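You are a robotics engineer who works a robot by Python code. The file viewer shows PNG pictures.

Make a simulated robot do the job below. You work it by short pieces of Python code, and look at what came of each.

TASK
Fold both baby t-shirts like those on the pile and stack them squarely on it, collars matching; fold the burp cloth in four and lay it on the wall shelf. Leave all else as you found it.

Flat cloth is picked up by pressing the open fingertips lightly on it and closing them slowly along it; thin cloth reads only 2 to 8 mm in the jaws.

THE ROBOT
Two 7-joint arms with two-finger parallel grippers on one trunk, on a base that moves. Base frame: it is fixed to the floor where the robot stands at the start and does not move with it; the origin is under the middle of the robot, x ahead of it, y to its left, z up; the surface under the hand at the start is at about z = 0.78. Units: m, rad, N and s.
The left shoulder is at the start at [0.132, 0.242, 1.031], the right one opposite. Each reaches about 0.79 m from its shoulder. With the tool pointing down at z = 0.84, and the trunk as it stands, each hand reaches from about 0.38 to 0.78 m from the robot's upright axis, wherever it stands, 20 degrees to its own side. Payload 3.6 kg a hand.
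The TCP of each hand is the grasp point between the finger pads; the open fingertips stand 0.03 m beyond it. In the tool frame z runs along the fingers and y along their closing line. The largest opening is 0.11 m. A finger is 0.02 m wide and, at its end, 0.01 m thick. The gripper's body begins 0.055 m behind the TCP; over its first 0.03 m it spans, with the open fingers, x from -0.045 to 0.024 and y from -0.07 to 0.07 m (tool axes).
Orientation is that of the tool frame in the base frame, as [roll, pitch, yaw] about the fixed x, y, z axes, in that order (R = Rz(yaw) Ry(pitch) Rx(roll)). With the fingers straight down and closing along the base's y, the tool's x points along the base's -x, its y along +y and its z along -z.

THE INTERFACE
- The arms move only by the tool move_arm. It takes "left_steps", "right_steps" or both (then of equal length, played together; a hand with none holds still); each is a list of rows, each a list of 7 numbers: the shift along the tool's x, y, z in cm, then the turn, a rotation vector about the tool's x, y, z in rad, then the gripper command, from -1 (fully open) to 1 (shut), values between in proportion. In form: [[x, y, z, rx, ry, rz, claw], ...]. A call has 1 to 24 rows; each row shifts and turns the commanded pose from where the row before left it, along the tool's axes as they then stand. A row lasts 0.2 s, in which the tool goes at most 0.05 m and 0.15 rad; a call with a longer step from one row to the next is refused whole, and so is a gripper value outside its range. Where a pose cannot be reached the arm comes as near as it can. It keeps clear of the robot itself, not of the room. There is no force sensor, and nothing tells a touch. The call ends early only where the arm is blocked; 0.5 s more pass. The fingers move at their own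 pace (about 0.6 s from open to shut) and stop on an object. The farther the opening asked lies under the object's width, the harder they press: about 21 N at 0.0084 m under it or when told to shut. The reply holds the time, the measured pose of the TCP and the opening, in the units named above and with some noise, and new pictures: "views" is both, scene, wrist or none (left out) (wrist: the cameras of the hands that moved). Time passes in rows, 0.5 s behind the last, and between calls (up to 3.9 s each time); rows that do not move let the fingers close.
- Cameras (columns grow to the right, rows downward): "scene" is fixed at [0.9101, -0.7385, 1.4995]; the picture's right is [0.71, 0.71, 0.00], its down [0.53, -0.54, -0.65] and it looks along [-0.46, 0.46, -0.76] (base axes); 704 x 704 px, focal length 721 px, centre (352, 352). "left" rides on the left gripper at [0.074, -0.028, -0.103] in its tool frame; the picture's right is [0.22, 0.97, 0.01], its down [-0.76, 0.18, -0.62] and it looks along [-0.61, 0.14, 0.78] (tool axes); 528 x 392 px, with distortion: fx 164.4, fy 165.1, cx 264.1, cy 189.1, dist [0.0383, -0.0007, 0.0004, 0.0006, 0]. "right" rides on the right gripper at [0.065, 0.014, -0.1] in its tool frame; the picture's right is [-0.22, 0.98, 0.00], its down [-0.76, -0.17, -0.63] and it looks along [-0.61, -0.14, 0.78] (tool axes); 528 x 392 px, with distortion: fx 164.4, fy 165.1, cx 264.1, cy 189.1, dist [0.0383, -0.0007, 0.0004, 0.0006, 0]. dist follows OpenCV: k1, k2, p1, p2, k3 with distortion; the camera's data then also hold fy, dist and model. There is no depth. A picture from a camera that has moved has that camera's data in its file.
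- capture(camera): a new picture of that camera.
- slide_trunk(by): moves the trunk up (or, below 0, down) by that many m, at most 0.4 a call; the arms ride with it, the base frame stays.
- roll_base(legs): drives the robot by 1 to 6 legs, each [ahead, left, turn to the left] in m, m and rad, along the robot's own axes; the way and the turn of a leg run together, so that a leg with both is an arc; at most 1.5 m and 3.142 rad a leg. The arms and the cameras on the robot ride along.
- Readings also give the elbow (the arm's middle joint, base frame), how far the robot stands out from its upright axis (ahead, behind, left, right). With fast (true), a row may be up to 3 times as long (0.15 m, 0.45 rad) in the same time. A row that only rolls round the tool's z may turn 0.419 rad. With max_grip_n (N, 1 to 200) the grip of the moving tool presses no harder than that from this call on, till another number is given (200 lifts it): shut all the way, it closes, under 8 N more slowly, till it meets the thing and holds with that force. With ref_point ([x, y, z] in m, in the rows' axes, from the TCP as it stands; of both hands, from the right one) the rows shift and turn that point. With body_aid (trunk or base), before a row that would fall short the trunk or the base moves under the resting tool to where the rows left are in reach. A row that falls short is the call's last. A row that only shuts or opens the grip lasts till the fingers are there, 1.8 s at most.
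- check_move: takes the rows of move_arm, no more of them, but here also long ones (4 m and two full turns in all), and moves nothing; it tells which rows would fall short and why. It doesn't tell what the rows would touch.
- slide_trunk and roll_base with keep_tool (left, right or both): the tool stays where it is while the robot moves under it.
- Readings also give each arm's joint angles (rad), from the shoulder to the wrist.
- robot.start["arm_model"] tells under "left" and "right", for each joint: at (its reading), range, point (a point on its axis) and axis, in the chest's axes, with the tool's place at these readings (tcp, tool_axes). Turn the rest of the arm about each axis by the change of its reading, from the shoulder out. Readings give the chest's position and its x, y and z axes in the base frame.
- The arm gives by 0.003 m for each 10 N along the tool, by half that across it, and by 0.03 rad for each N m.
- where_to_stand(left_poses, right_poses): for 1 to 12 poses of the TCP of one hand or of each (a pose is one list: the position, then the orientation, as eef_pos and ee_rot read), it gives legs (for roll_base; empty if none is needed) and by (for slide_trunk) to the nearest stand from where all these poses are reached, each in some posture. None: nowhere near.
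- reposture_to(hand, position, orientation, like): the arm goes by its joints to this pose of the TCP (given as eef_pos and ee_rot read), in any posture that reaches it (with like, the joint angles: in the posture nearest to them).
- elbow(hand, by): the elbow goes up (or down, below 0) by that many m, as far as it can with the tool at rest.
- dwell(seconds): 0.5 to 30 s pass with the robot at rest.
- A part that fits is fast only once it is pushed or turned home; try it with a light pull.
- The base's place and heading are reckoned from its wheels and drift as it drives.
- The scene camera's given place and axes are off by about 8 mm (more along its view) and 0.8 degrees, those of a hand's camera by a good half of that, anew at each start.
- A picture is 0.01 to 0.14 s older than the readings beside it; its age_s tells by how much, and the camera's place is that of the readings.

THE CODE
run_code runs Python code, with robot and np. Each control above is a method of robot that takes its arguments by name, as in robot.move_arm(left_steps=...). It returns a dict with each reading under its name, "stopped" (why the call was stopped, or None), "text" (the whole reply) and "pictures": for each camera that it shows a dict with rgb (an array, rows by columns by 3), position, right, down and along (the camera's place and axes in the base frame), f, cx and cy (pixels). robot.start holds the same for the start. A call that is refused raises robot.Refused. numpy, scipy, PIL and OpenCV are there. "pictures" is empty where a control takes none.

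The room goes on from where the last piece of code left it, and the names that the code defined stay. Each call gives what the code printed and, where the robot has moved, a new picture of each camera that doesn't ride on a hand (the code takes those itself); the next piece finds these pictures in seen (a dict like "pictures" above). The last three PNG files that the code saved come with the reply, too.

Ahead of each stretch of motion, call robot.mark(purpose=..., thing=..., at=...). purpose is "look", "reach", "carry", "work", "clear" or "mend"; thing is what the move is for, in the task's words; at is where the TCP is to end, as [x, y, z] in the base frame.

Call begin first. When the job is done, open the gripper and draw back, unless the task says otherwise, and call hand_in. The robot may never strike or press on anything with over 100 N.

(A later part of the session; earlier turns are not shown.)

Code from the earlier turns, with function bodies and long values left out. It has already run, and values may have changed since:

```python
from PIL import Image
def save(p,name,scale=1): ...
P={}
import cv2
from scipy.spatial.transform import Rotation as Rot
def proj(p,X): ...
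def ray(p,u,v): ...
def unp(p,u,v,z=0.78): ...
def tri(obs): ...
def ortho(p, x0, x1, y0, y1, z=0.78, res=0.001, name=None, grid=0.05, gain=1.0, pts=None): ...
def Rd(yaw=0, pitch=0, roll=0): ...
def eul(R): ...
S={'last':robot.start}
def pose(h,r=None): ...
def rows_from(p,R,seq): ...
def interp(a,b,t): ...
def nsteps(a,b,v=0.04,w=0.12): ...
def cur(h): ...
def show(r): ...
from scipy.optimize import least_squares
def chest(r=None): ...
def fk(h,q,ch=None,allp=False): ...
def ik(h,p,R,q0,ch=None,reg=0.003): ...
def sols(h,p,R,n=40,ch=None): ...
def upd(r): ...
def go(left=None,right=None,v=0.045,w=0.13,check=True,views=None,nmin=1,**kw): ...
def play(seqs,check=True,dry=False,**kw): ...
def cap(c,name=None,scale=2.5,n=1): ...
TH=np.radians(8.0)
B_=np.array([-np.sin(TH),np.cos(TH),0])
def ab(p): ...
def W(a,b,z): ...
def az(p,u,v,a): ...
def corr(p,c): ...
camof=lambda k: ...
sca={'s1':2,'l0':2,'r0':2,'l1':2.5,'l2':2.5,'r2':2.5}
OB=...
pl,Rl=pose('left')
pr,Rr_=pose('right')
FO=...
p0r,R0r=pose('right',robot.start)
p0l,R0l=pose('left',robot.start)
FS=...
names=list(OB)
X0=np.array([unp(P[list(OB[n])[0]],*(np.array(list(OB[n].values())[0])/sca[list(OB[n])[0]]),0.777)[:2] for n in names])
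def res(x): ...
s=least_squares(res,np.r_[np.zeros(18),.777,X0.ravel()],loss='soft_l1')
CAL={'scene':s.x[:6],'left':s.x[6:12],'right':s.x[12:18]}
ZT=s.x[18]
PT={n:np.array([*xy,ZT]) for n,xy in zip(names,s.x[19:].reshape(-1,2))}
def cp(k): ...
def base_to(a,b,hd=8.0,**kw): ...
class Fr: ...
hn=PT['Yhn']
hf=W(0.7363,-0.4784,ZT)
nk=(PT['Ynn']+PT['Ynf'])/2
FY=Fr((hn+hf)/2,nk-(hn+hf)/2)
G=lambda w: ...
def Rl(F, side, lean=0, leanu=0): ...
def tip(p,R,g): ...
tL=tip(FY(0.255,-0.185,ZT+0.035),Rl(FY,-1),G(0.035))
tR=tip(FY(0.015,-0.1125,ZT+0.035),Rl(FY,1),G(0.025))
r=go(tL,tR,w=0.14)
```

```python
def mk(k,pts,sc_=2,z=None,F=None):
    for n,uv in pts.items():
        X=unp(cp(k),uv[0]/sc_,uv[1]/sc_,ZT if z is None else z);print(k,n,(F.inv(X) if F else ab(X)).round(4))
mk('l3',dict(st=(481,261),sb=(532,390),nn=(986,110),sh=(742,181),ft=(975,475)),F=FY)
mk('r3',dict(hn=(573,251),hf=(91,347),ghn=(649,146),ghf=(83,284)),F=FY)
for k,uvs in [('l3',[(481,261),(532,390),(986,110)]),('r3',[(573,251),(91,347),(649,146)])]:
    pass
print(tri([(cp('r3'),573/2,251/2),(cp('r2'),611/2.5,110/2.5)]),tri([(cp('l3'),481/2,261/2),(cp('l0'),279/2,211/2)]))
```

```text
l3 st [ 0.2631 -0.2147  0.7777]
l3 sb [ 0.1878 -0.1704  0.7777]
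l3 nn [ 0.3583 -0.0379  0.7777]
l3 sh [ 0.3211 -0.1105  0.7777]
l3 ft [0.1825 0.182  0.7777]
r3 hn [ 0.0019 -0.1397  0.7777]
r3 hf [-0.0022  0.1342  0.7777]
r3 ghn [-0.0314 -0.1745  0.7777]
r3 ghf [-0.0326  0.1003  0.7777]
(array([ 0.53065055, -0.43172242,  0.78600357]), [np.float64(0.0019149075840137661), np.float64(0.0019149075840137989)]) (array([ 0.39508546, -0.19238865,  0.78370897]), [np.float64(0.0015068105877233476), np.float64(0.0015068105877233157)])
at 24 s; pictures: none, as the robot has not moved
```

```python
def line(a,b,n,ease=False):
    return [interp(a,b,(1-(1-(i+1)/n)**2) if ease else (i+1)/n) for i in range(n)]
def tipz(h): 
    p,R=pose(h);return p+0.03*R[:,2]
gL=tip(FY(0.254,-0.185,0.776),Rl(FY,-1),G(0.035));gR=tip(FY(0.016,-0.114,0.776),Rl(FY,1),G(0.025))
robot.mark(purpose='reach',thing='yellow t-shirt, near sleeve and hem corner',at=gL[0].tolist())
r=play({'left':line(cur('left'),gL,4,True),'right':line(cur('right'),gR,4,True)});show(r)
print(FY.inv(tipz('left')),FY.inv(tipz('right')))
def duo(name='d.png',box=(130,60,400,260),s=3,n=3,keys=None):
    ims=[]
    for i,h in enumerate(['left','right']):
        p=cap(h,n=n);P[(keys or ['lx','rx'])[i]]=p
        im=Image.fromarray(p['rgb']).crop(box);ims.append(np.array(im.resize((int(im.width*s),int(im.height*s)),Image.BICUBIC)))
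    Image.fromarray(np.clip(np.hstack(ims)*1.35,0,255).astype(np.uint8)).save(name)
duo()
```

```text
left [ 0.4271 -0.1956  0.8107] [3.14  0.    1.796] w 0.0351 elb [0.406 0.093 1.   ] q [ 1.78  0.56 -1.58  2.29  2.08 -1.93  0.88]
right [ 0.55   -0.4112  0.8121] [-3.131e+00  3.000e-03 -1.344e+00] w 0.0251 elb [ 0.486 -0.689  0.948] q [ 1.54  0.63 -1.25  2.02  2.14 -2.22  0.44]
t 24.9 stopped None base [0.0521, -0.3425, 0.136] trunk [-0.15, 0.613] chest [0.1607, -0.3252, 1.0371]
[ 0.25379815 -0.18502468  0.78070004] [ 0.01602941 -0.11396456  0.78210182]
at 25 s; pictures: scene, d.png
```

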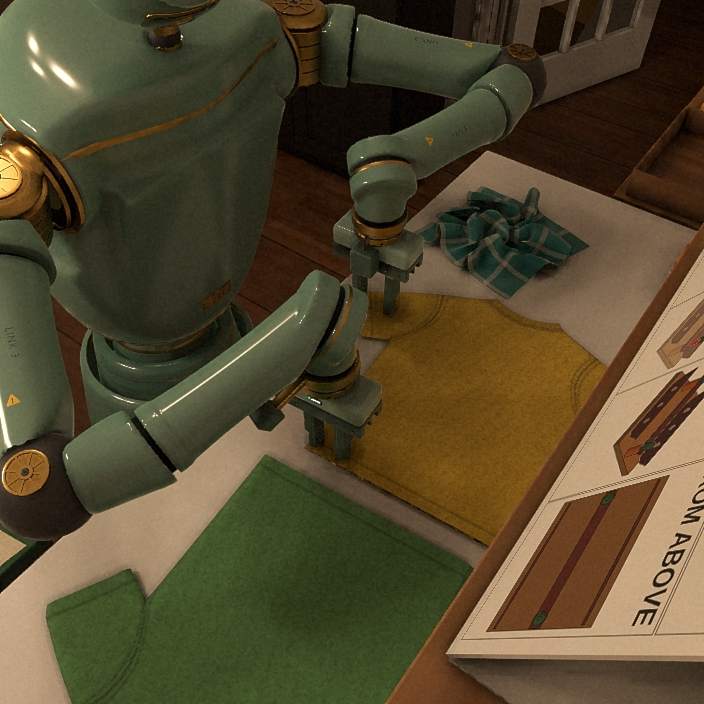

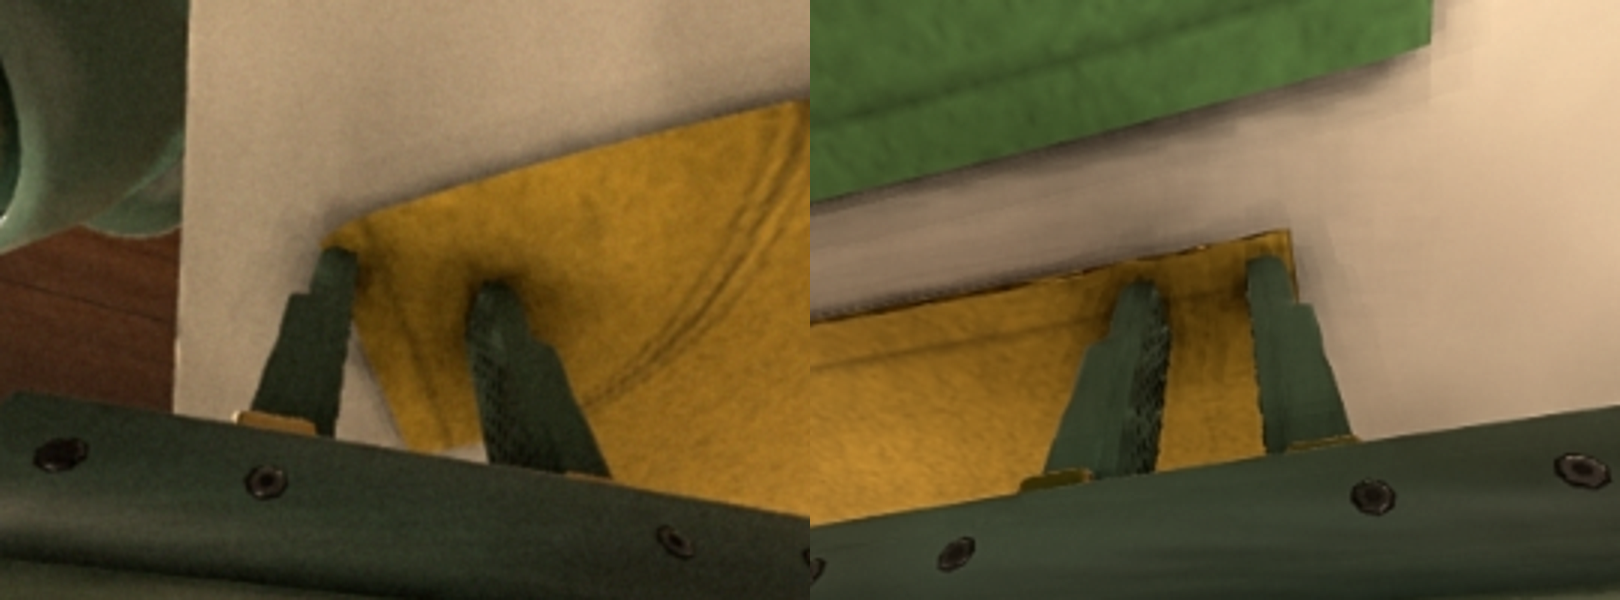

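```python
def closing(h,w0,dirv,n=6,start=None,frac=0.5):
    p,R,_=start or cur(h);seq=[]
    for i in range(n):
        t=(i+1)/n;seq.append((p+dirv*w0*frac*t,R,G(w0*(1-t))))
    seq.append(seq[-1]);return seq
robot.mark(purpose='work',thing='yellow t-shirt, fold the near side in',at=FY(0.254,0.01,0.825).tolist())
sL=closing('left',0.035,FY.v);sR=closing('right',0.025,FY.v)
sL+=line(sL[-1],(sL[-1][0]+FY.v*0.008+[0,0,0.036],sL[-1][1],1),3);sR+=line(sR[-1],(sR[-1][0]+FY.v*0.004+[0,0,0.018],sR[-1][1],1),3)
r=play({'left':sL,'right':sR});show(r)
print(FY.inv(tipz('left')),FY.inv(tipz('right')),sL[-1][0],sR[-1][0])
duo()
```

```text
left [ 0.4517 -0.1897  0.8425] [3.141 0.007 1.801] w 0.0041 elb [0.405 0.097 1.024] q [ 1.86  0.57 -1.54  2.22  2.2  -1.94  0.8 ]
right [ 0.5668 -0.4072  0.8244] [-3.138  0.007 -1.342] w 0.0041 elb [ 0.492 -0.682  0.954] q [ 1.57  0.61 -1.23  1.95  2.19 -2.26  0.42]
t 27.5 stopped None base [0.0521, -0.3425, 0.136] trunk [-0.15, 0.613] chest [0.1623, -0.3248, 1.0364]
[ 0.25375433 -0.1597573   0.81250074] [ 0.01623489 -0.09690531  0.79440093] [ 0.45193528 -0.18981562  0.8467    ] [ 0.56606988 -0.40745717  0.8301    ]
at 28 s; pictures: scene, d.png
```

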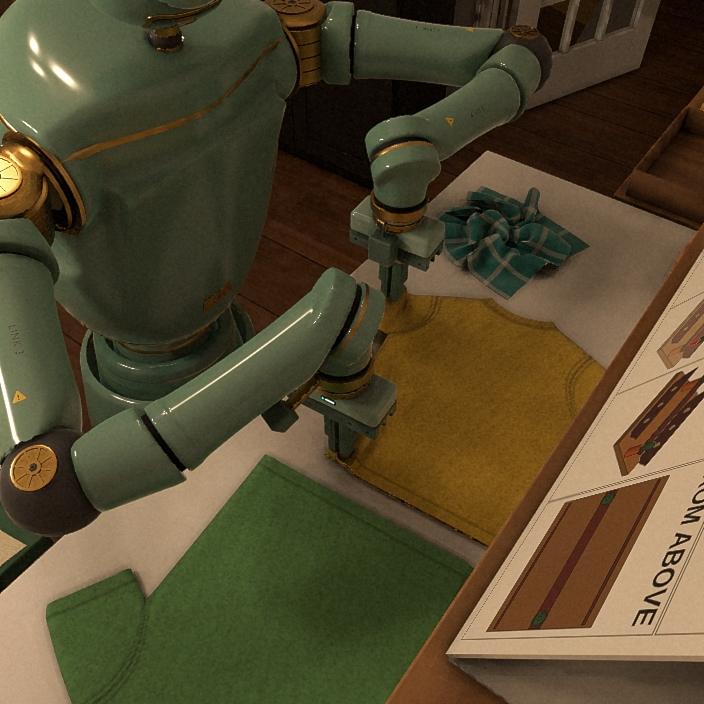

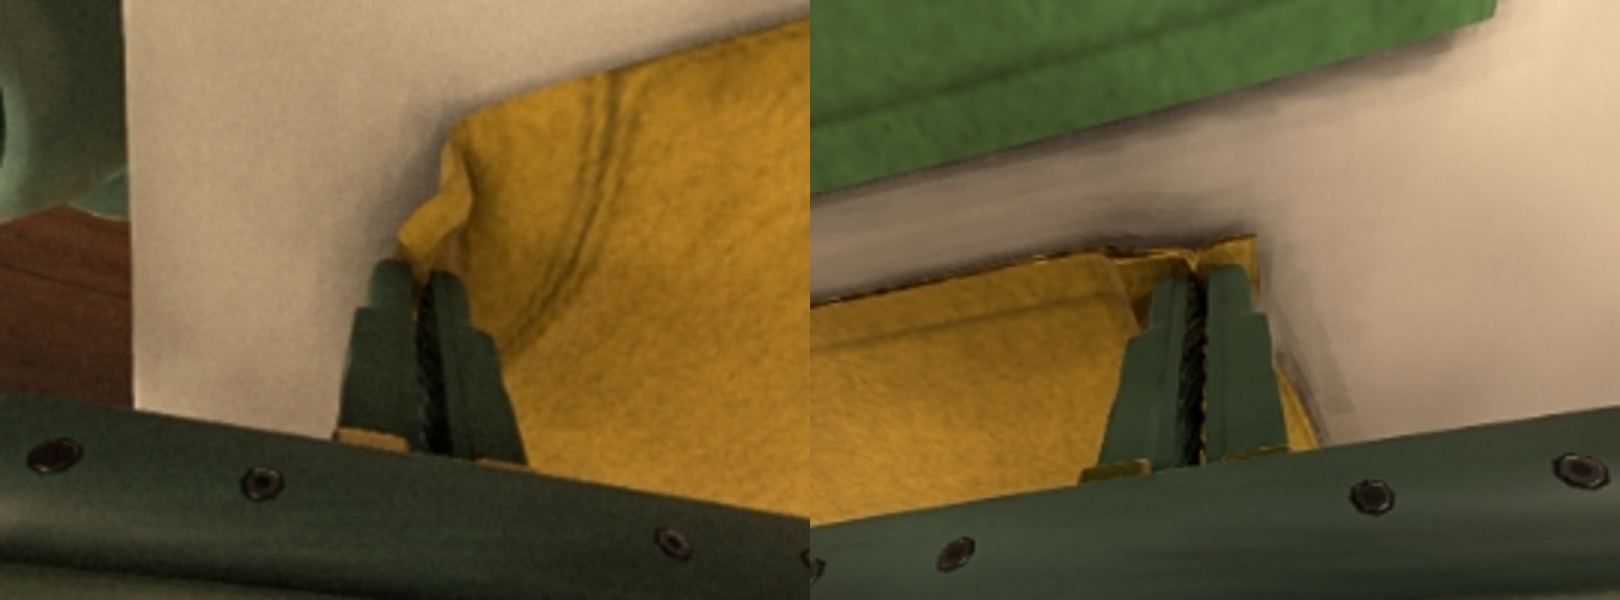

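```python
CMD={'left':None,'right':None}
_pose=pose
def pose(h,r=None):
    if r is None and CMD[h] is not None: return CMD[h][0].copy(),CMD[h][1].copy()
    return _pose(h,r)
_play=play
def play(seqs,press=(),**kw):
    r=_play(seqs,**kw)
    if r is not None:
        for h,s in seqs.items(): CMD[h]=(np.array(s[-1][0]),s[-1][1]) if h in press else None
    return r
def tipz(h): 
    p,R=_pose(h);return p+0.03*R[:,2]
def tipof(t): return t[0]+0.03*t[1][:,2]
from scipy.interpolate import PchipInterpolator, CubicSpline
def spline(way,n,ts=None,ease=True):
    # way: list of (tcp,R,g); interpolates the fingertip point smoothly
    T=np.array([tipof(w) for w in way])
    if ts is None:
        d=np.r_[0,np.cumsum([max(np.linalg.norm(T[i+1]-T[i]),0.25*Rot.from_matrix(way[i][1].T@way[i+1][1]).magnitude(),1e-3) for i in range(len(way)-1)])];ts=d/d[-1]
    ts=np.array(ts,float);f=PchipInterpolator(ts,T);out=[]
    for i in range(n):
        t=(i+1)/n
        if ease: t=t-0.5*np.sin(2*np.pi*t)/(2*np.pi)
        k=min(np.searchsorted(ts,t,side='right')-1,len(way)-2)
        _,R,g=interp(way[k],way[k+1],(t-ts[k])/(ts[k+1]-ts[k]));out.append(tip(f(t),R,g))
    return out
wl=[cur('left'),tip(FY(0.254,-0.11,0.845),Rl(FY,-1,-8),1),tip(FY(0.254,-0.04,0.84),Rl(FY,-1,-22),1),tip(FY(0.254,0.008,0.796),Rl(FY,-1,-33),1)]
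wr=[cur('right'),tip(FY(0.016,-0.086,0.805),Rl(FY,1,-8),1),tip(FY(0.016,-0.066,0.805),Rl(FY,1,-22),1),tip(FY(0.016,-0.052,0.795),Rl(FY,1,-33),1)]
ts=[0,.3,.65,1]
r=play({'left':spline(wl,12,ts),'right':spline(wr,12,ts)});show(r)
duo(box=(100,20,430,260),s=2.4)
def top(name='t.png',k=None,a0=0.3,a1=0.8,b0=-0.6,b1=-0.05,z=0.784,res=0.0006,gain=1.5,F=None):
    if k is None: P['sx']=cap('scene',n=3);k='sx'
    p=dict(cp(k));Rz=Rot.from_euler('z',-TH).as_matrix()
    for kk in ['position','right','down','along']:p[kk]=Rz@p[kk]
    return ortho(p,a0,a1,b0,b1,z=z,res=res,name=name,gain=gain)
top();
```

```text
left [ 0.631  -0.148   0.8202] [-2.566 -0.005  1.8  ] w 0.0038 elb [ 0.456 -0.038  0.991] q [ 1.74  0.1  -1.39  0.66  2.86 -2.7   0.3 ]
right [ 0.625  -0.3938  0.8213] [ 2.594e+00 -2.000e-03 -1.339e+00] w 0.0024 elb [ 0.524 -0.583  1.004] q [ 1.8   0.29 -1.57  1.08  2.85 -2.49  0.16]
t 33.3 stopped None base [0.0521, -0.3425, 0.136] trunk [-0.15, 0.613] chest [0.1624, -0.3248, 1.0365]
at 34 s; pictures: scene, d.png, t.png
```

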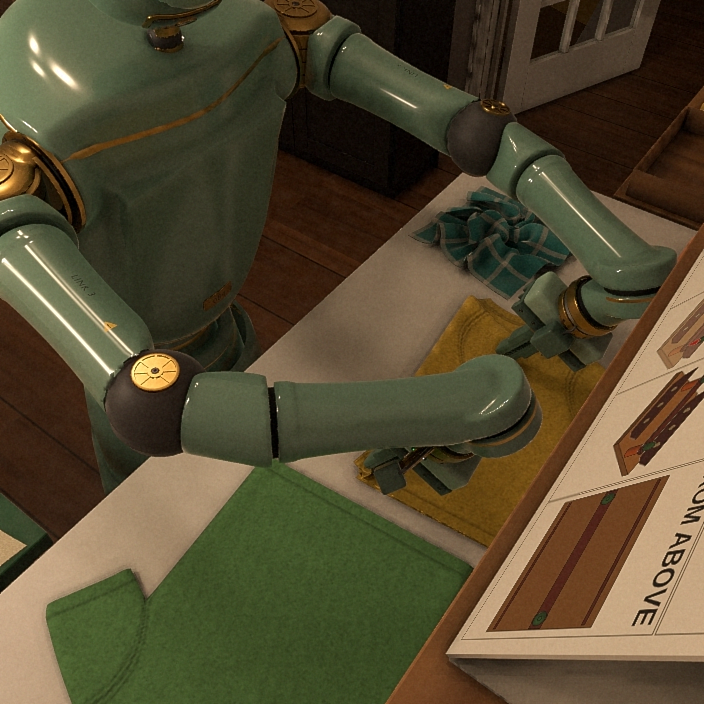

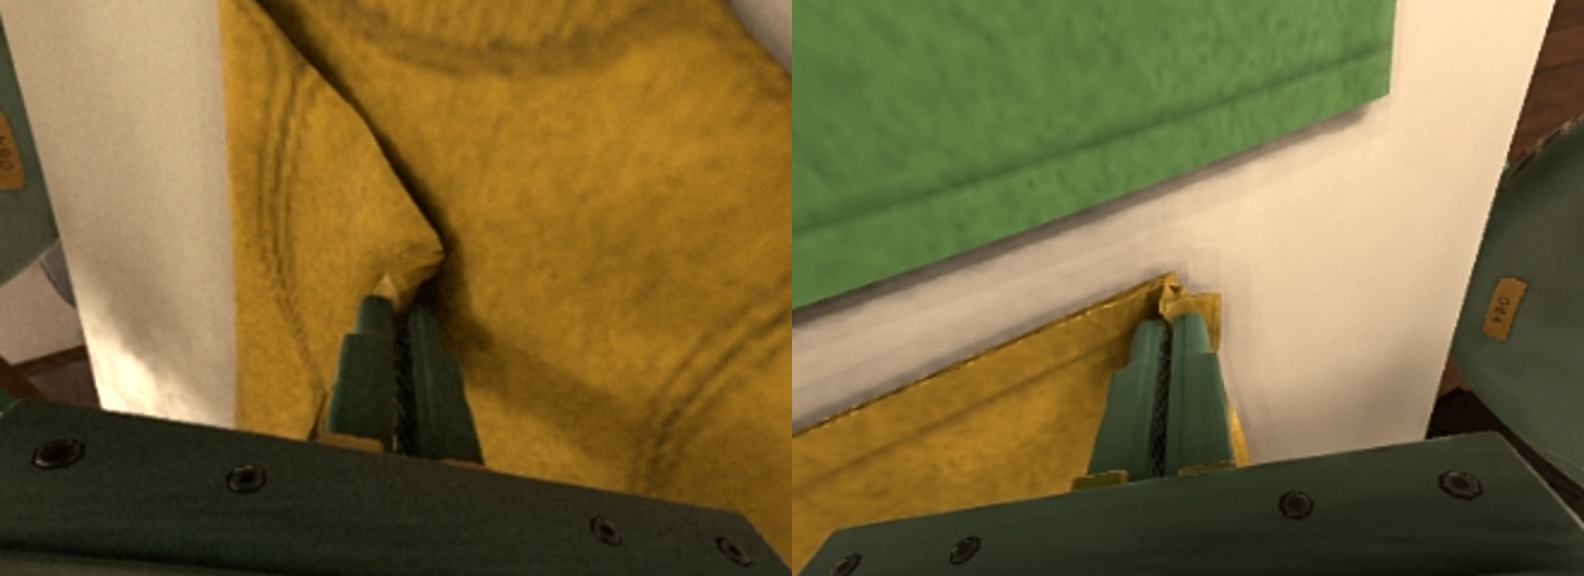

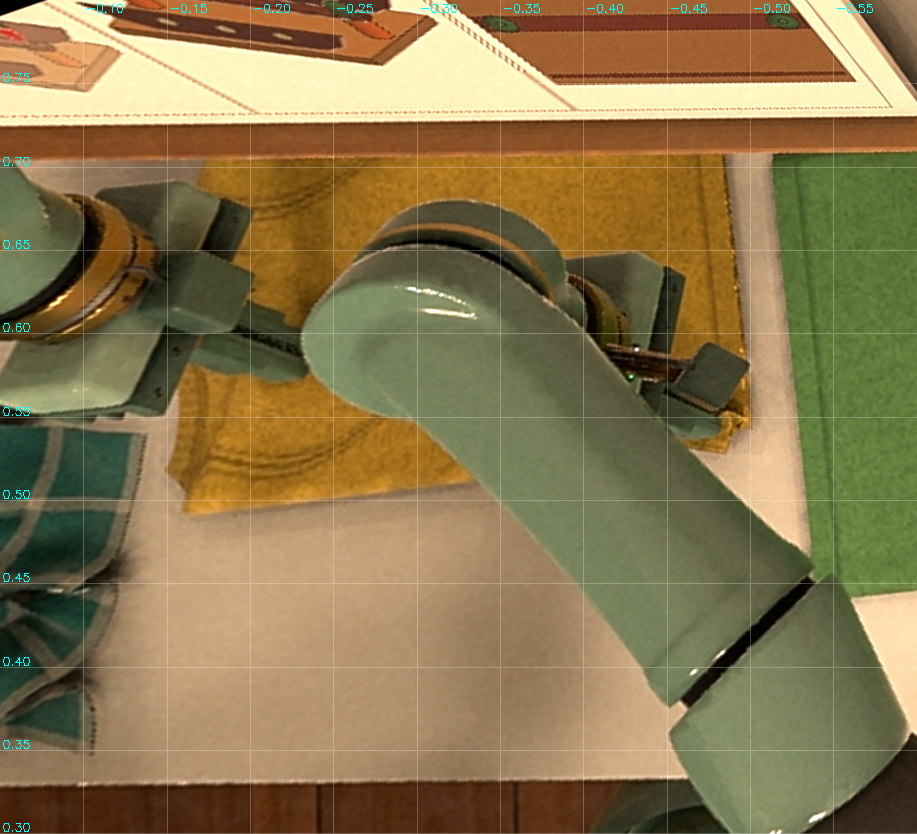

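```python
robot.mark(purpose='clear',thing='yellow t-shirt',at=FY(0.254,0.09,0.87).tolist())
def rel(F,side,u,v0,sg,lean0,z0,zw=0.792,wipe=0.05,wo=0.018,up=0.05):
    return [tip(F(u,v0+sg*0.004,z0),Rl(F,side,lean0*0.85),G(wo*0.6)),
            tip(F(u,v0+sg*0.012,z0),Rl(F,side,lean0*0.6),G(wo)),
            tip(F(u,v0+sg*(0.012+wipe*0.3),(z0+zw)/2),Rl(F,side,lean0*0.4),G(wo)),
            tip(F(u,v0+sg*(0.012+wipe*0.6),zw),Rl(F,side,lean0*0.2),G(wo)),
            tip(F(u,v0+sg*(0.012+wipe*0.9),zw),Rl(F,side,0),G(wo)),
            tip(F(u,v0+sg*(0.012+wipe*1.1),zw+up*0.3),Rl(F,side,0),G(wo)),
            tip(F(u,v0+sg*(0.012+wipe*1.3),zw+up),Rl(F,side,0),G(wo))]
r=play({'left':rel(FY,-1,0.254,0.008,1,-33,0.796),'right':rel(FY,1,0.016,-0.052,1,-33,0.795)});show(r)
duo(box=(100,20,430,260),s=2.4);top();
```

```text
left [ 0.6894 -0.1343  0.8729] [-3.141  0.     1.796] w 0.0178 elb [0.446 0.008 0.994] q [ 1.74  0.25 -1.13  1.09  2.11 -2.34  0.15]
right [ 0.6864 -0.3798  0.872 ] [ 3.138e+00 -3.000e-03 -1.349e+00] w 0.0175 elb [ 0.521 -0.611  1.007] q [ 1.79  0.38 -1.29  1.33  2.22 -2.24  0.06]
t 35.6 stopped None base [0.052, -0.3425, 0.136] trunk [-0.15, 0.613] chest [0.1627, -0.3247, 1.0359]
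at 36 s; pictures: scene, d.png, t.png
```

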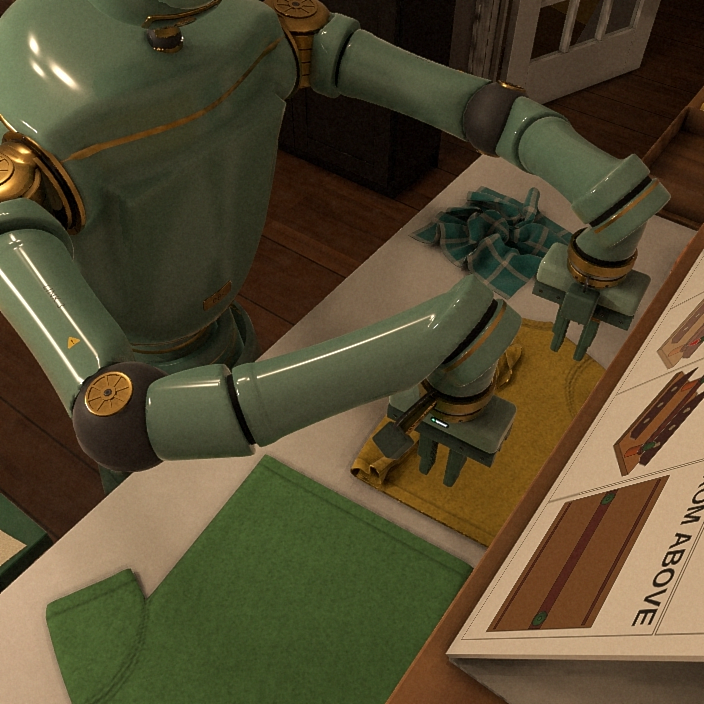

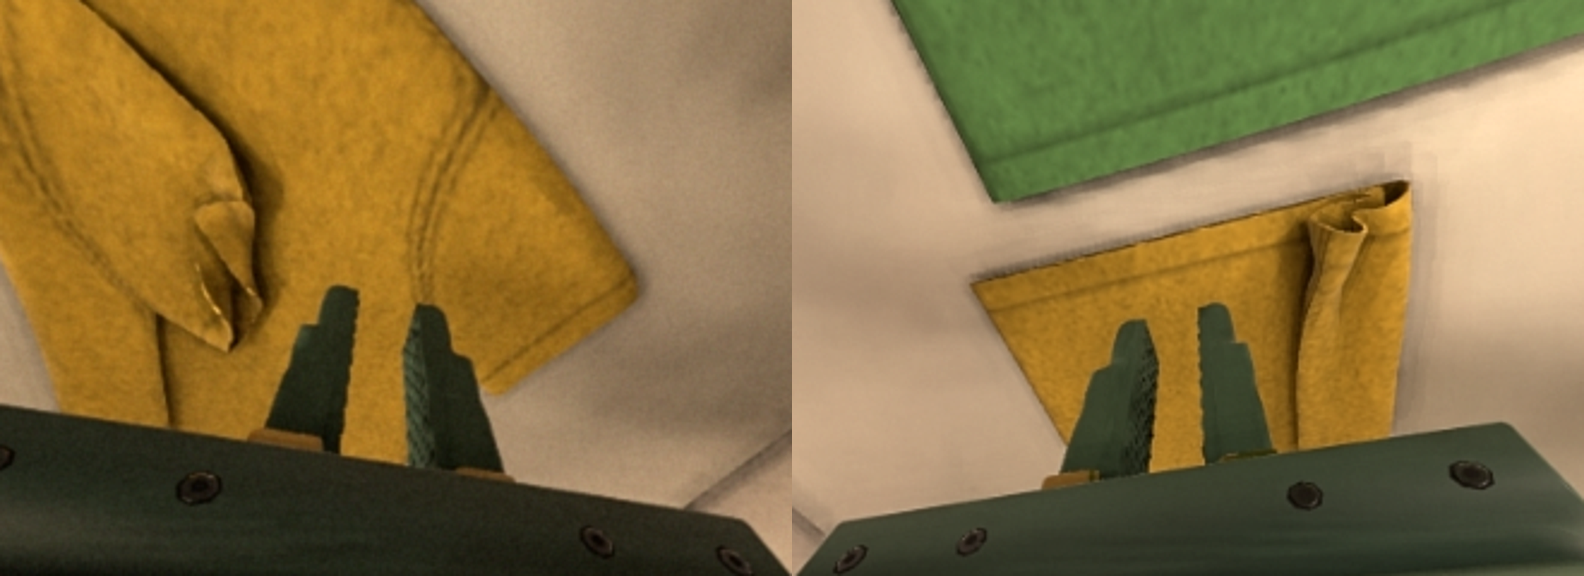

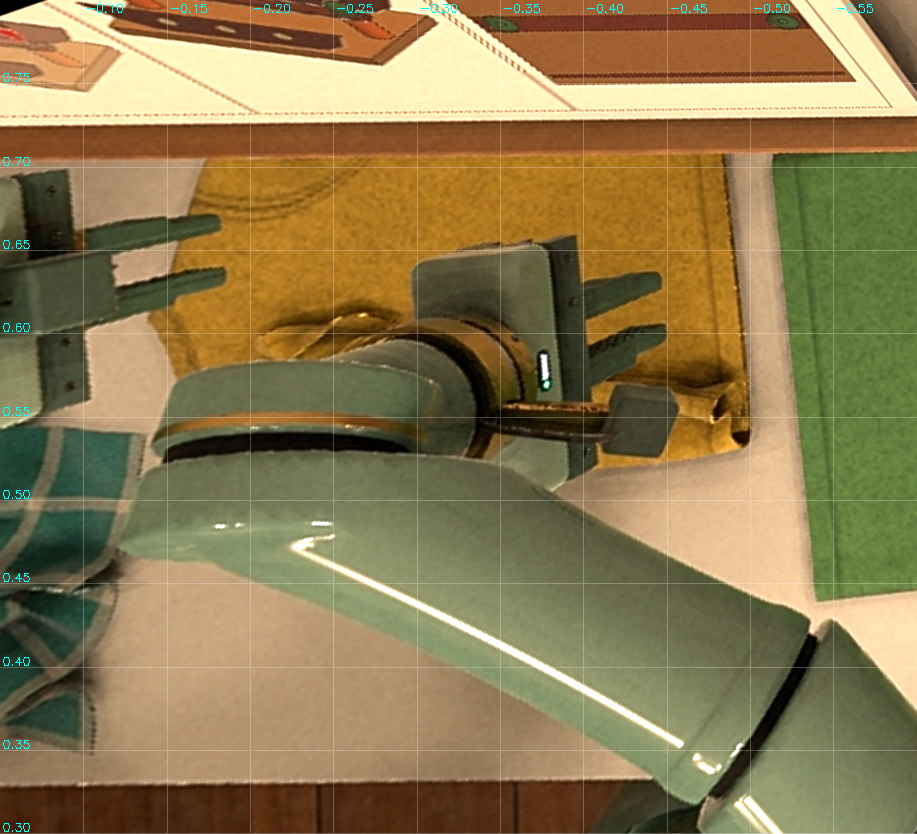

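```python
def crop(p,box,s,gain=1.4):
    im=Image.fromarray(p['rgb']).crop(box);return np.clip(np.array(im.resize((int(im.width*s),int(im.height*s)),Image.BICUBIC))*gain,0,255).astype(np.uint8)
P['l4']=cap('left',n=6);P['r4']=cap('right',n=6);P['s4']=cap('scene',n=6)
Image.fromarray(np.hstack([crop(P['l4'],(140,70,230,180),7),crop(P['r4'],(290,70,380,180),7)])).save('c.png')
Image.fromarray(np.hstack([crop(P['s4'],(340,425,420,505),8,1.8),crop(P['s4'],(470,320,550,400),8,1.8)])).save('c2.png')
a=top(None,'l4',0.45,0.85,-0.4,-0.08,z=0.786,res=0.0005,gain=1.3);b=top(None,'r4',0.45,0.85,-0.56,-0.28,z=0.786,res=0.0005,gain=1.3)
Image.fromarray(np.hstack([a,b])).save('t.png')
```

```text
at 36 s; pictures: c.png, c2.png, t.png
```

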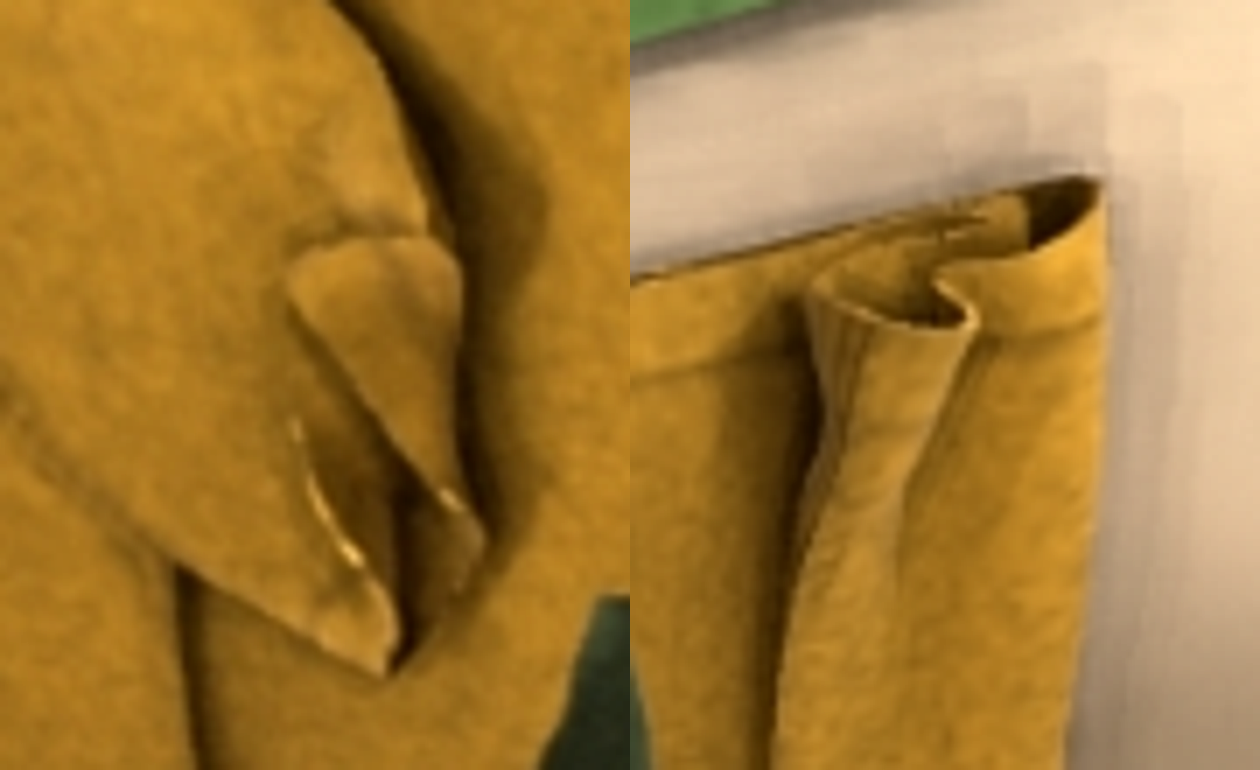

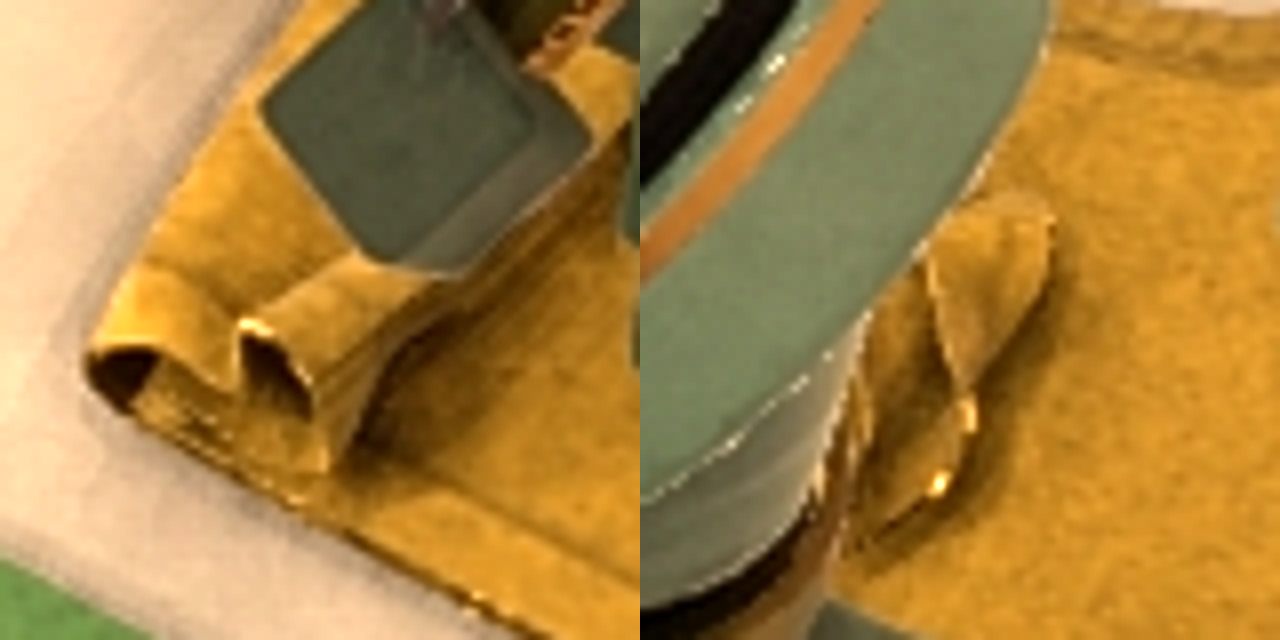

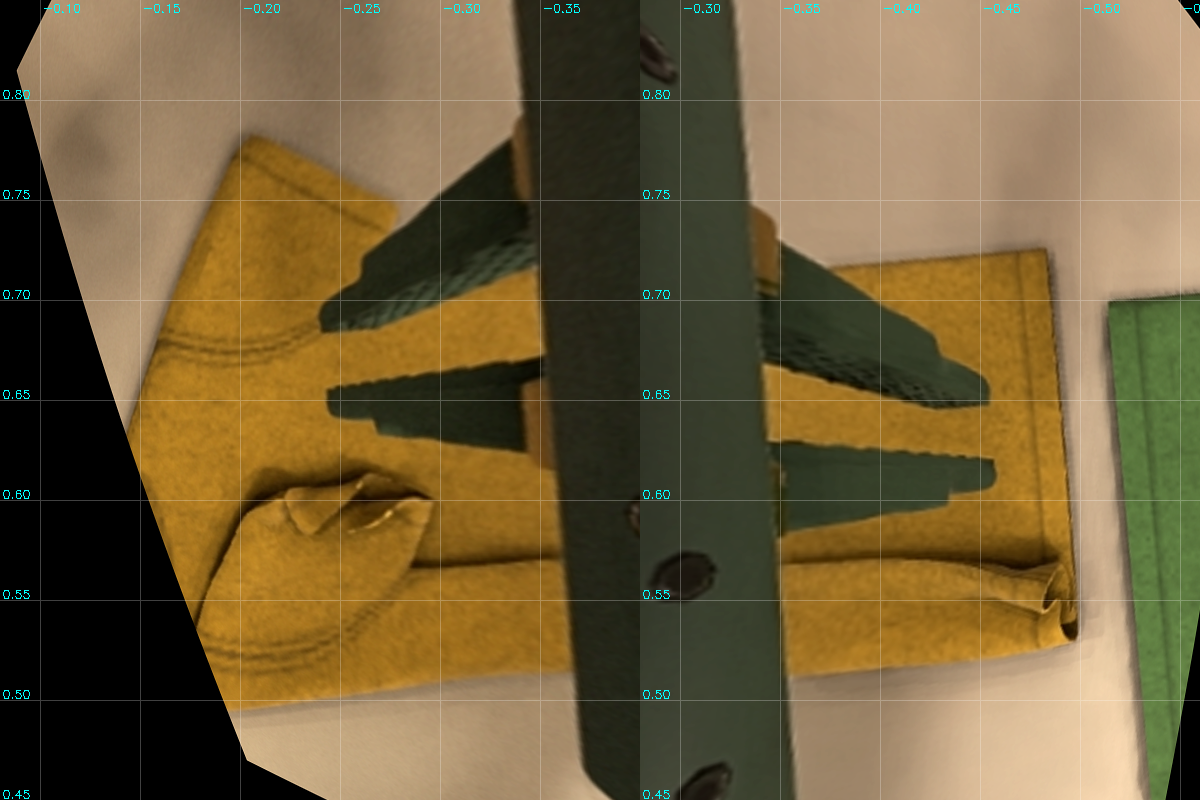

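```python
def overlay(k='s4',name='o1.png',box=(700,250,1408,1050)):
    s_=cp(k);im=np.array(Image.fromarray(s_['rgb']).resize((1408,1408),Image.LANCZOS))
    for h in ['left','right']:
        p,R,pts=fk(h,S['last'][h+'_joint angles'],allp=True);print(h,ab(pts[5]).round(3),ab(pts[3]).round(3))
        for X,rad in [(pts[5],0.05),(pts[5],0.07),(pts[5],0.002),(pts[4],0.002),(tipz(h),0.002)]:
            q=proj(s_,X);cv2.circle(im,(int(q[0]*2),int(q[1]*2)),int(2*721*rad/q[2]),(255,0,0),1)
    Image.fromarray(im).crop(box).resize((int((box[2]-box[0])*1.5),int((box[3]-box[1])*1.5))).save(name)
overlay()
```

```text
left [ 0.664 -0.229  1.063] [ 0.443 -0.054  0.994]
right [ 0.627 -0.471  1.063] [ 0.432 -0.677  1.007]
at 36 s; pictures: o1.png
```

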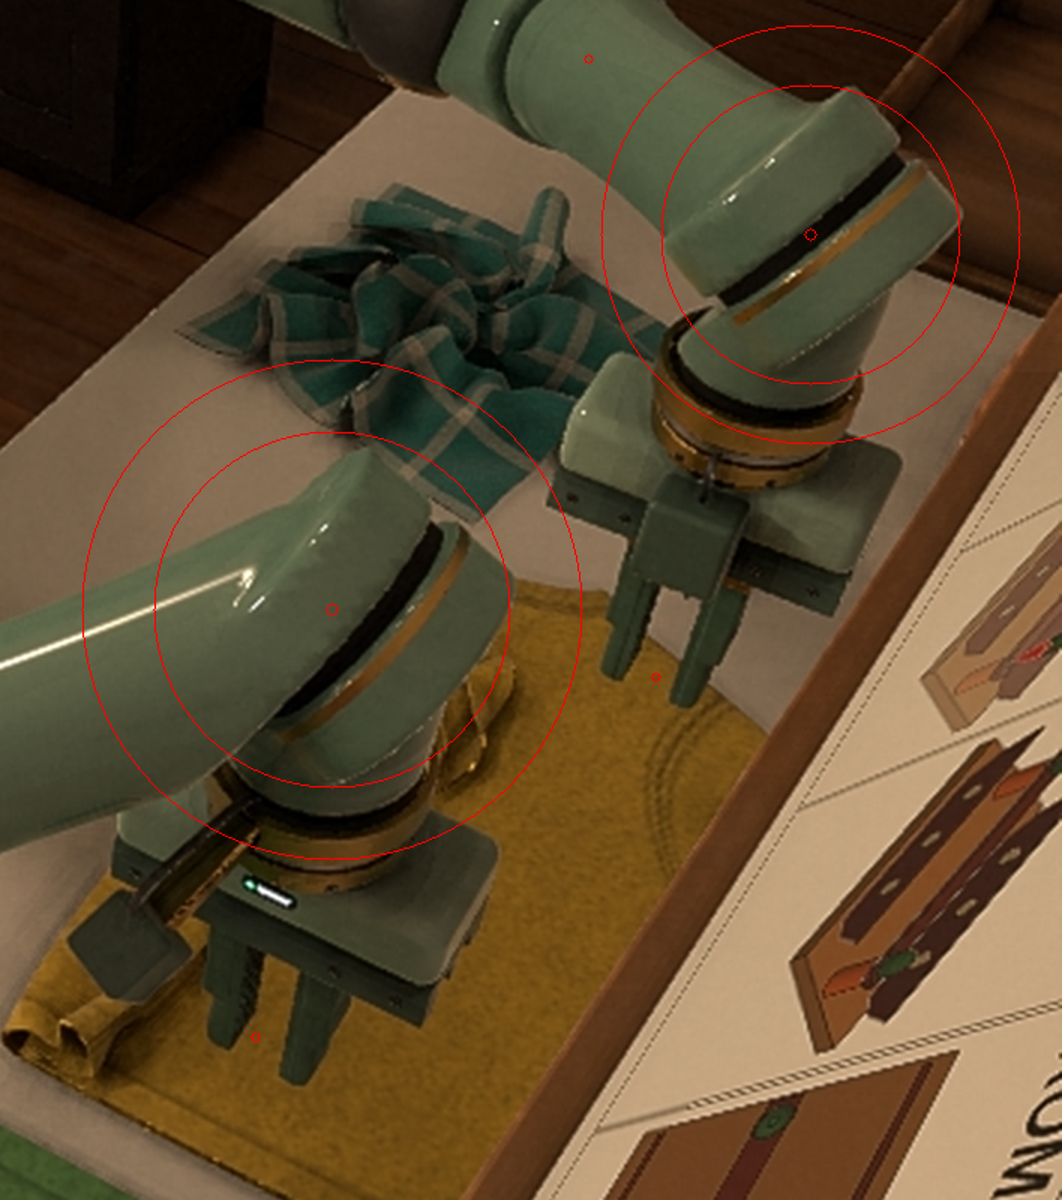

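```python
for uv in [(468,247),(468,259),(500,245)]: print(az(cp('r2'),*uv,0.752))
print(az(cp('l1'),0,392/2.5,0.752),az(cp('l1'),280/2.5,443/2.5,0.752),az(cp('l1'),0,445/2.5,0.752))
SH=dict(a=0.748,z0=1.086,z1=1.118)
def shelf_d(X):
    q=ab(X);da=max(SH['a']-q[0],0);dz=max(SH['z0']-q[2],q[2]-SH['z1'],0);return np.hypot(da,dz)
def hand_pts(h,t):
    p,R,g=t;w=0.055*(1-g)/2*1.0
    pts=[(p+R@[0,0,-0.19],0.053),(p+R@[0,0,-0.13],0.04)]
    for x in(-.045,.024):
        for y in(-.07,.07):
            for z in(-.055,-.10): pts.append((p+R@[x if z>-1 else x,y,z],0.0))
    pts.append((p+R@([0.074,-0.028,-0.103] if h=='left' else [0.065,0.014,-0.1]),0.025))
    return pts
def clear(seqs):
    for h,s in seqs.items():
        print(h,'shelf',round(min(shelf_d(X)-r for t in s for X,r in hand_pts(h,t)),3),'table',round(min(X[2]-r-0.779 for t in s for X,r in hand_pts(h,t)),3),'wall',round(min(0.95-ab(X)[0]-r for t in s for X,r in hand_pts(h,t)+[(tipof(t),0.012)]),3))
    if len(seqs)==2:
        print('hands',round(min(np.linalg.norm(X-Y)-r-q for a,b in zip(seqs['left'],seqs['right']) for X,r in hand_pts('left',a) for Y,q in hand_pts('right',b)),3))
FY2=Fr(W(0.599,-0.49,0),W(0.563,-0.135,0)-W(0.599,-0.49,0));print(FY2.yaw)
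print(FY2.inv(W(0.787,-0.207,0)),FY2.inv(W(0.728,-0.482,0)))
robot.mark(purpose='reach',thing='yellow t-shirt, far sleeve and hem corner',at=FY2(0.252,0.202,0.827).tolist())
r=upd(robot.slide_trunk(by=-0.035,keep_tool='both'));show(r);print(r['chest axes'])
hL=tip(FY2(0.252,0.202,0.796),Rl(FY2,-1),G(0.028));hR=tip(FY2(0.016,0.12,0.796),Rl(FY2,1),G(0.022))
sq={'left':spline([cur('left'),tip(FY2(0.253,0.125,0.805),Rl(FY2,-1),G(0.022)),hL],6,[0,.5,1]),'right':spline([cur('right'),hR],6)}
clear(sq);play(sq,dry=True)
```

```text
[ 0.752 -0.169  1.087]
[ 0.752 -0.18   1.107]
[ 0.752 -0.124  1.088]
[0.752 0.116 1.088] [0.752 0.191 1.08 ] [0.752 0.123 1.107]
13.790481233405204
[0.26258848 0.21559288 0.        ] [-0.00505576  0.1291489   0.        ]
left [ 0.6896 -0.1338  0.8728] [3.14  0.    1.796] w 0.0178 elb [0.46  0.022 0.979] q [ 1.85  0.29 -1.16  1.18  2.26 -2.42  0.28]
right [ 0.6861 -0.3803  0.8724] [ 3.140e+00 -3.000e-03 -1.349e+00] w 0.0175 elb [ 0.536 -0.617  0.994] q [ 1.91  0.41 -1.3   1.4   2.34 -2.31  0.17]
t 36.9 stopped None base [0.052, -0.3425, 0.136] trunk [-0.115, 0.648] chest [0.1783, -0.3227, 1.0017]
[[0.9252, 0.1241, -0.3585], [-0.133, 0.9911, 0.0], [0.3554, 0.0476, 0.9335]]
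left shelf 0.017 table 0.102 wall 0.101
right shelf 0.024 table 0.102 wall 0.161
hands 0.137
CHECK left hand would fall short: row 5, 6 (row 5: the arm is stretched; short by 0.014 m and 0.0 rad; the last pose is in reach with the trunk moved by -0.1 m; with body_aid the robot looks for a place from which the rows are in reach)
at 37 s; pictures: scene
```

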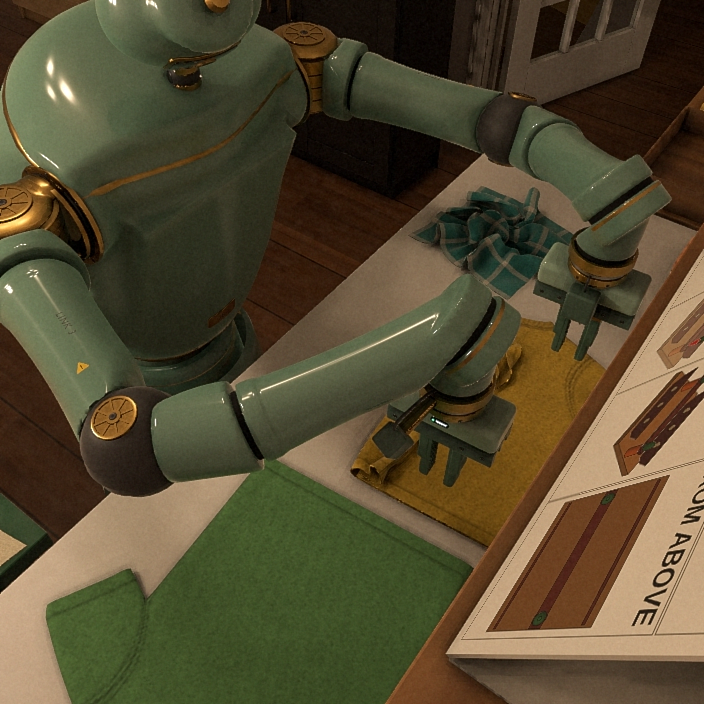

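```python
X,e=tri([(cp('l3'),143/2,275/2),(cp('r3'),980/2,382/2)]);print('label',ab(X),e)
# silhouette of the chest: most forward a at each height, seen from the right hand
for uv in [(897,380),(905,440),(930,520),(975,600),(1030,660),(905,345),(930,310)]:
    d=ray(cp('r3'),uv[0]/2,uv[1]/2);o=cp('r3')['position'];t=(-0.3464-o@B_)/(d@B_);print(uv,ab(o+t*d).round(3))
for uv in [(200,290),(185,380),(140,450),(60,540),(405,150),(395,250)]:
    d=ray(cp('l3'),uv[0]/2,uv[1]/2);o=cp('l3')['position'];t=(-0.3464-o@B_)/(d@B_);print(uv,ab(o+t*d).round(3))
```

```text
label [ 0.16399894 -0.34197069  0.73292777] [np.float64(0.0033654794816643), np.float64(0.003365479481664188)]
(897, 380) [ 0.212 -0.346  0.73 ]
(905, 440) [ 0.252 -0.346  0.786]
(930, 520) [ 0.282 -0.346  0.84 ]
(975, 600) [ 0.296 -0.346  0.877]
(1030, 660) [ 0.297 -0.346  0.897]
(905, 345) [ 0.174 -0.346  0.688]
(930, 310) [ 0.116 -0.346  0.639]
(200, 290) [ 0.19  -0.346  0.724]
(185, 380) [ 0.236 -0.346  0.803]
(140, 450) [ 0.249 -0.346  0.845]
(60, 540) [ 0.256 -0.346  0.882]
(405, 150) [ 0.107 -0.346 -0.058]
(395, 250) [ 0.265 -0.346  0.554]
at 37 s; pictures: none, as the robot has not moved
```

```python
r=base_to(0.064,-0.3464,hd=7.8,keep_tool='both')
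hL=tip(FY2(0.252,0.202,0.796),Rl(FY2,-1),G(0.028));hR=tip(FY2(0.013,0.12,0.796),Rl(FY2,1),G(0.022))
sq={'left':spline([cur('left'),tip(FY2(0.253,0.125,0.805),Rl(FY2,-1),G(0.022)),hL],6,[0,.5,1]),'right':spline([cur('right'),hR],6)}
clear(sq);r=play(sq);show(r)
duo(box=(100,20,430,260),s=2.4,keys=['l5','r5'])
a=top(None,'l5',0.6,0.85,-0.35,-0.1,z=0.783,res=0.0004,gain=1.3);b=top(None,'r5',0.6,0.85,-0.6,-0.35,z=0.783,res=0.0004,gain=1.3)
Image.fromarray(np.hstack([a,b])).save('t.png');print(ab(tipz('left')),ab(tipz('right')))
```

```text
base [ 0.0683 -0.3434  0.    ] 7.792226013779197 None
left shelf 0.017 table 0.102 wall 0.101
right shelf 0.023 table 0.102 wall 0.161
hands 0.138
left [ 0.7973 -0.1094  0.8258] [ 3.138 -0.004  1.811] w 0.0278 elb [ 0.531 -0.008  0.962] q [ 1.79  0.16 -1.09  0.84  1.96 -2.26 -0.05]
right [ 0.7741 -0.3612  0.8256] [-3.141e+00  3.000e-03 -1.332e+00] w 0.0219 elb [ 0.6   -0.588  0.963] q [ 1.8   0.34 -1.27  1.26  2.16 -2.22 -0.  ]
t 41.0 stopped None base [0.1153, -0.3306, 0.136] trunk [-0.115, 0.648] chest [0.2407, -0.3143, 1.0017]
[ 0.77441038 -0.21916783  0.79580043] [ 0.71630597 -0.46532741  0.79560014]
at 41 s; pictures: scene, d.png, t.png
```

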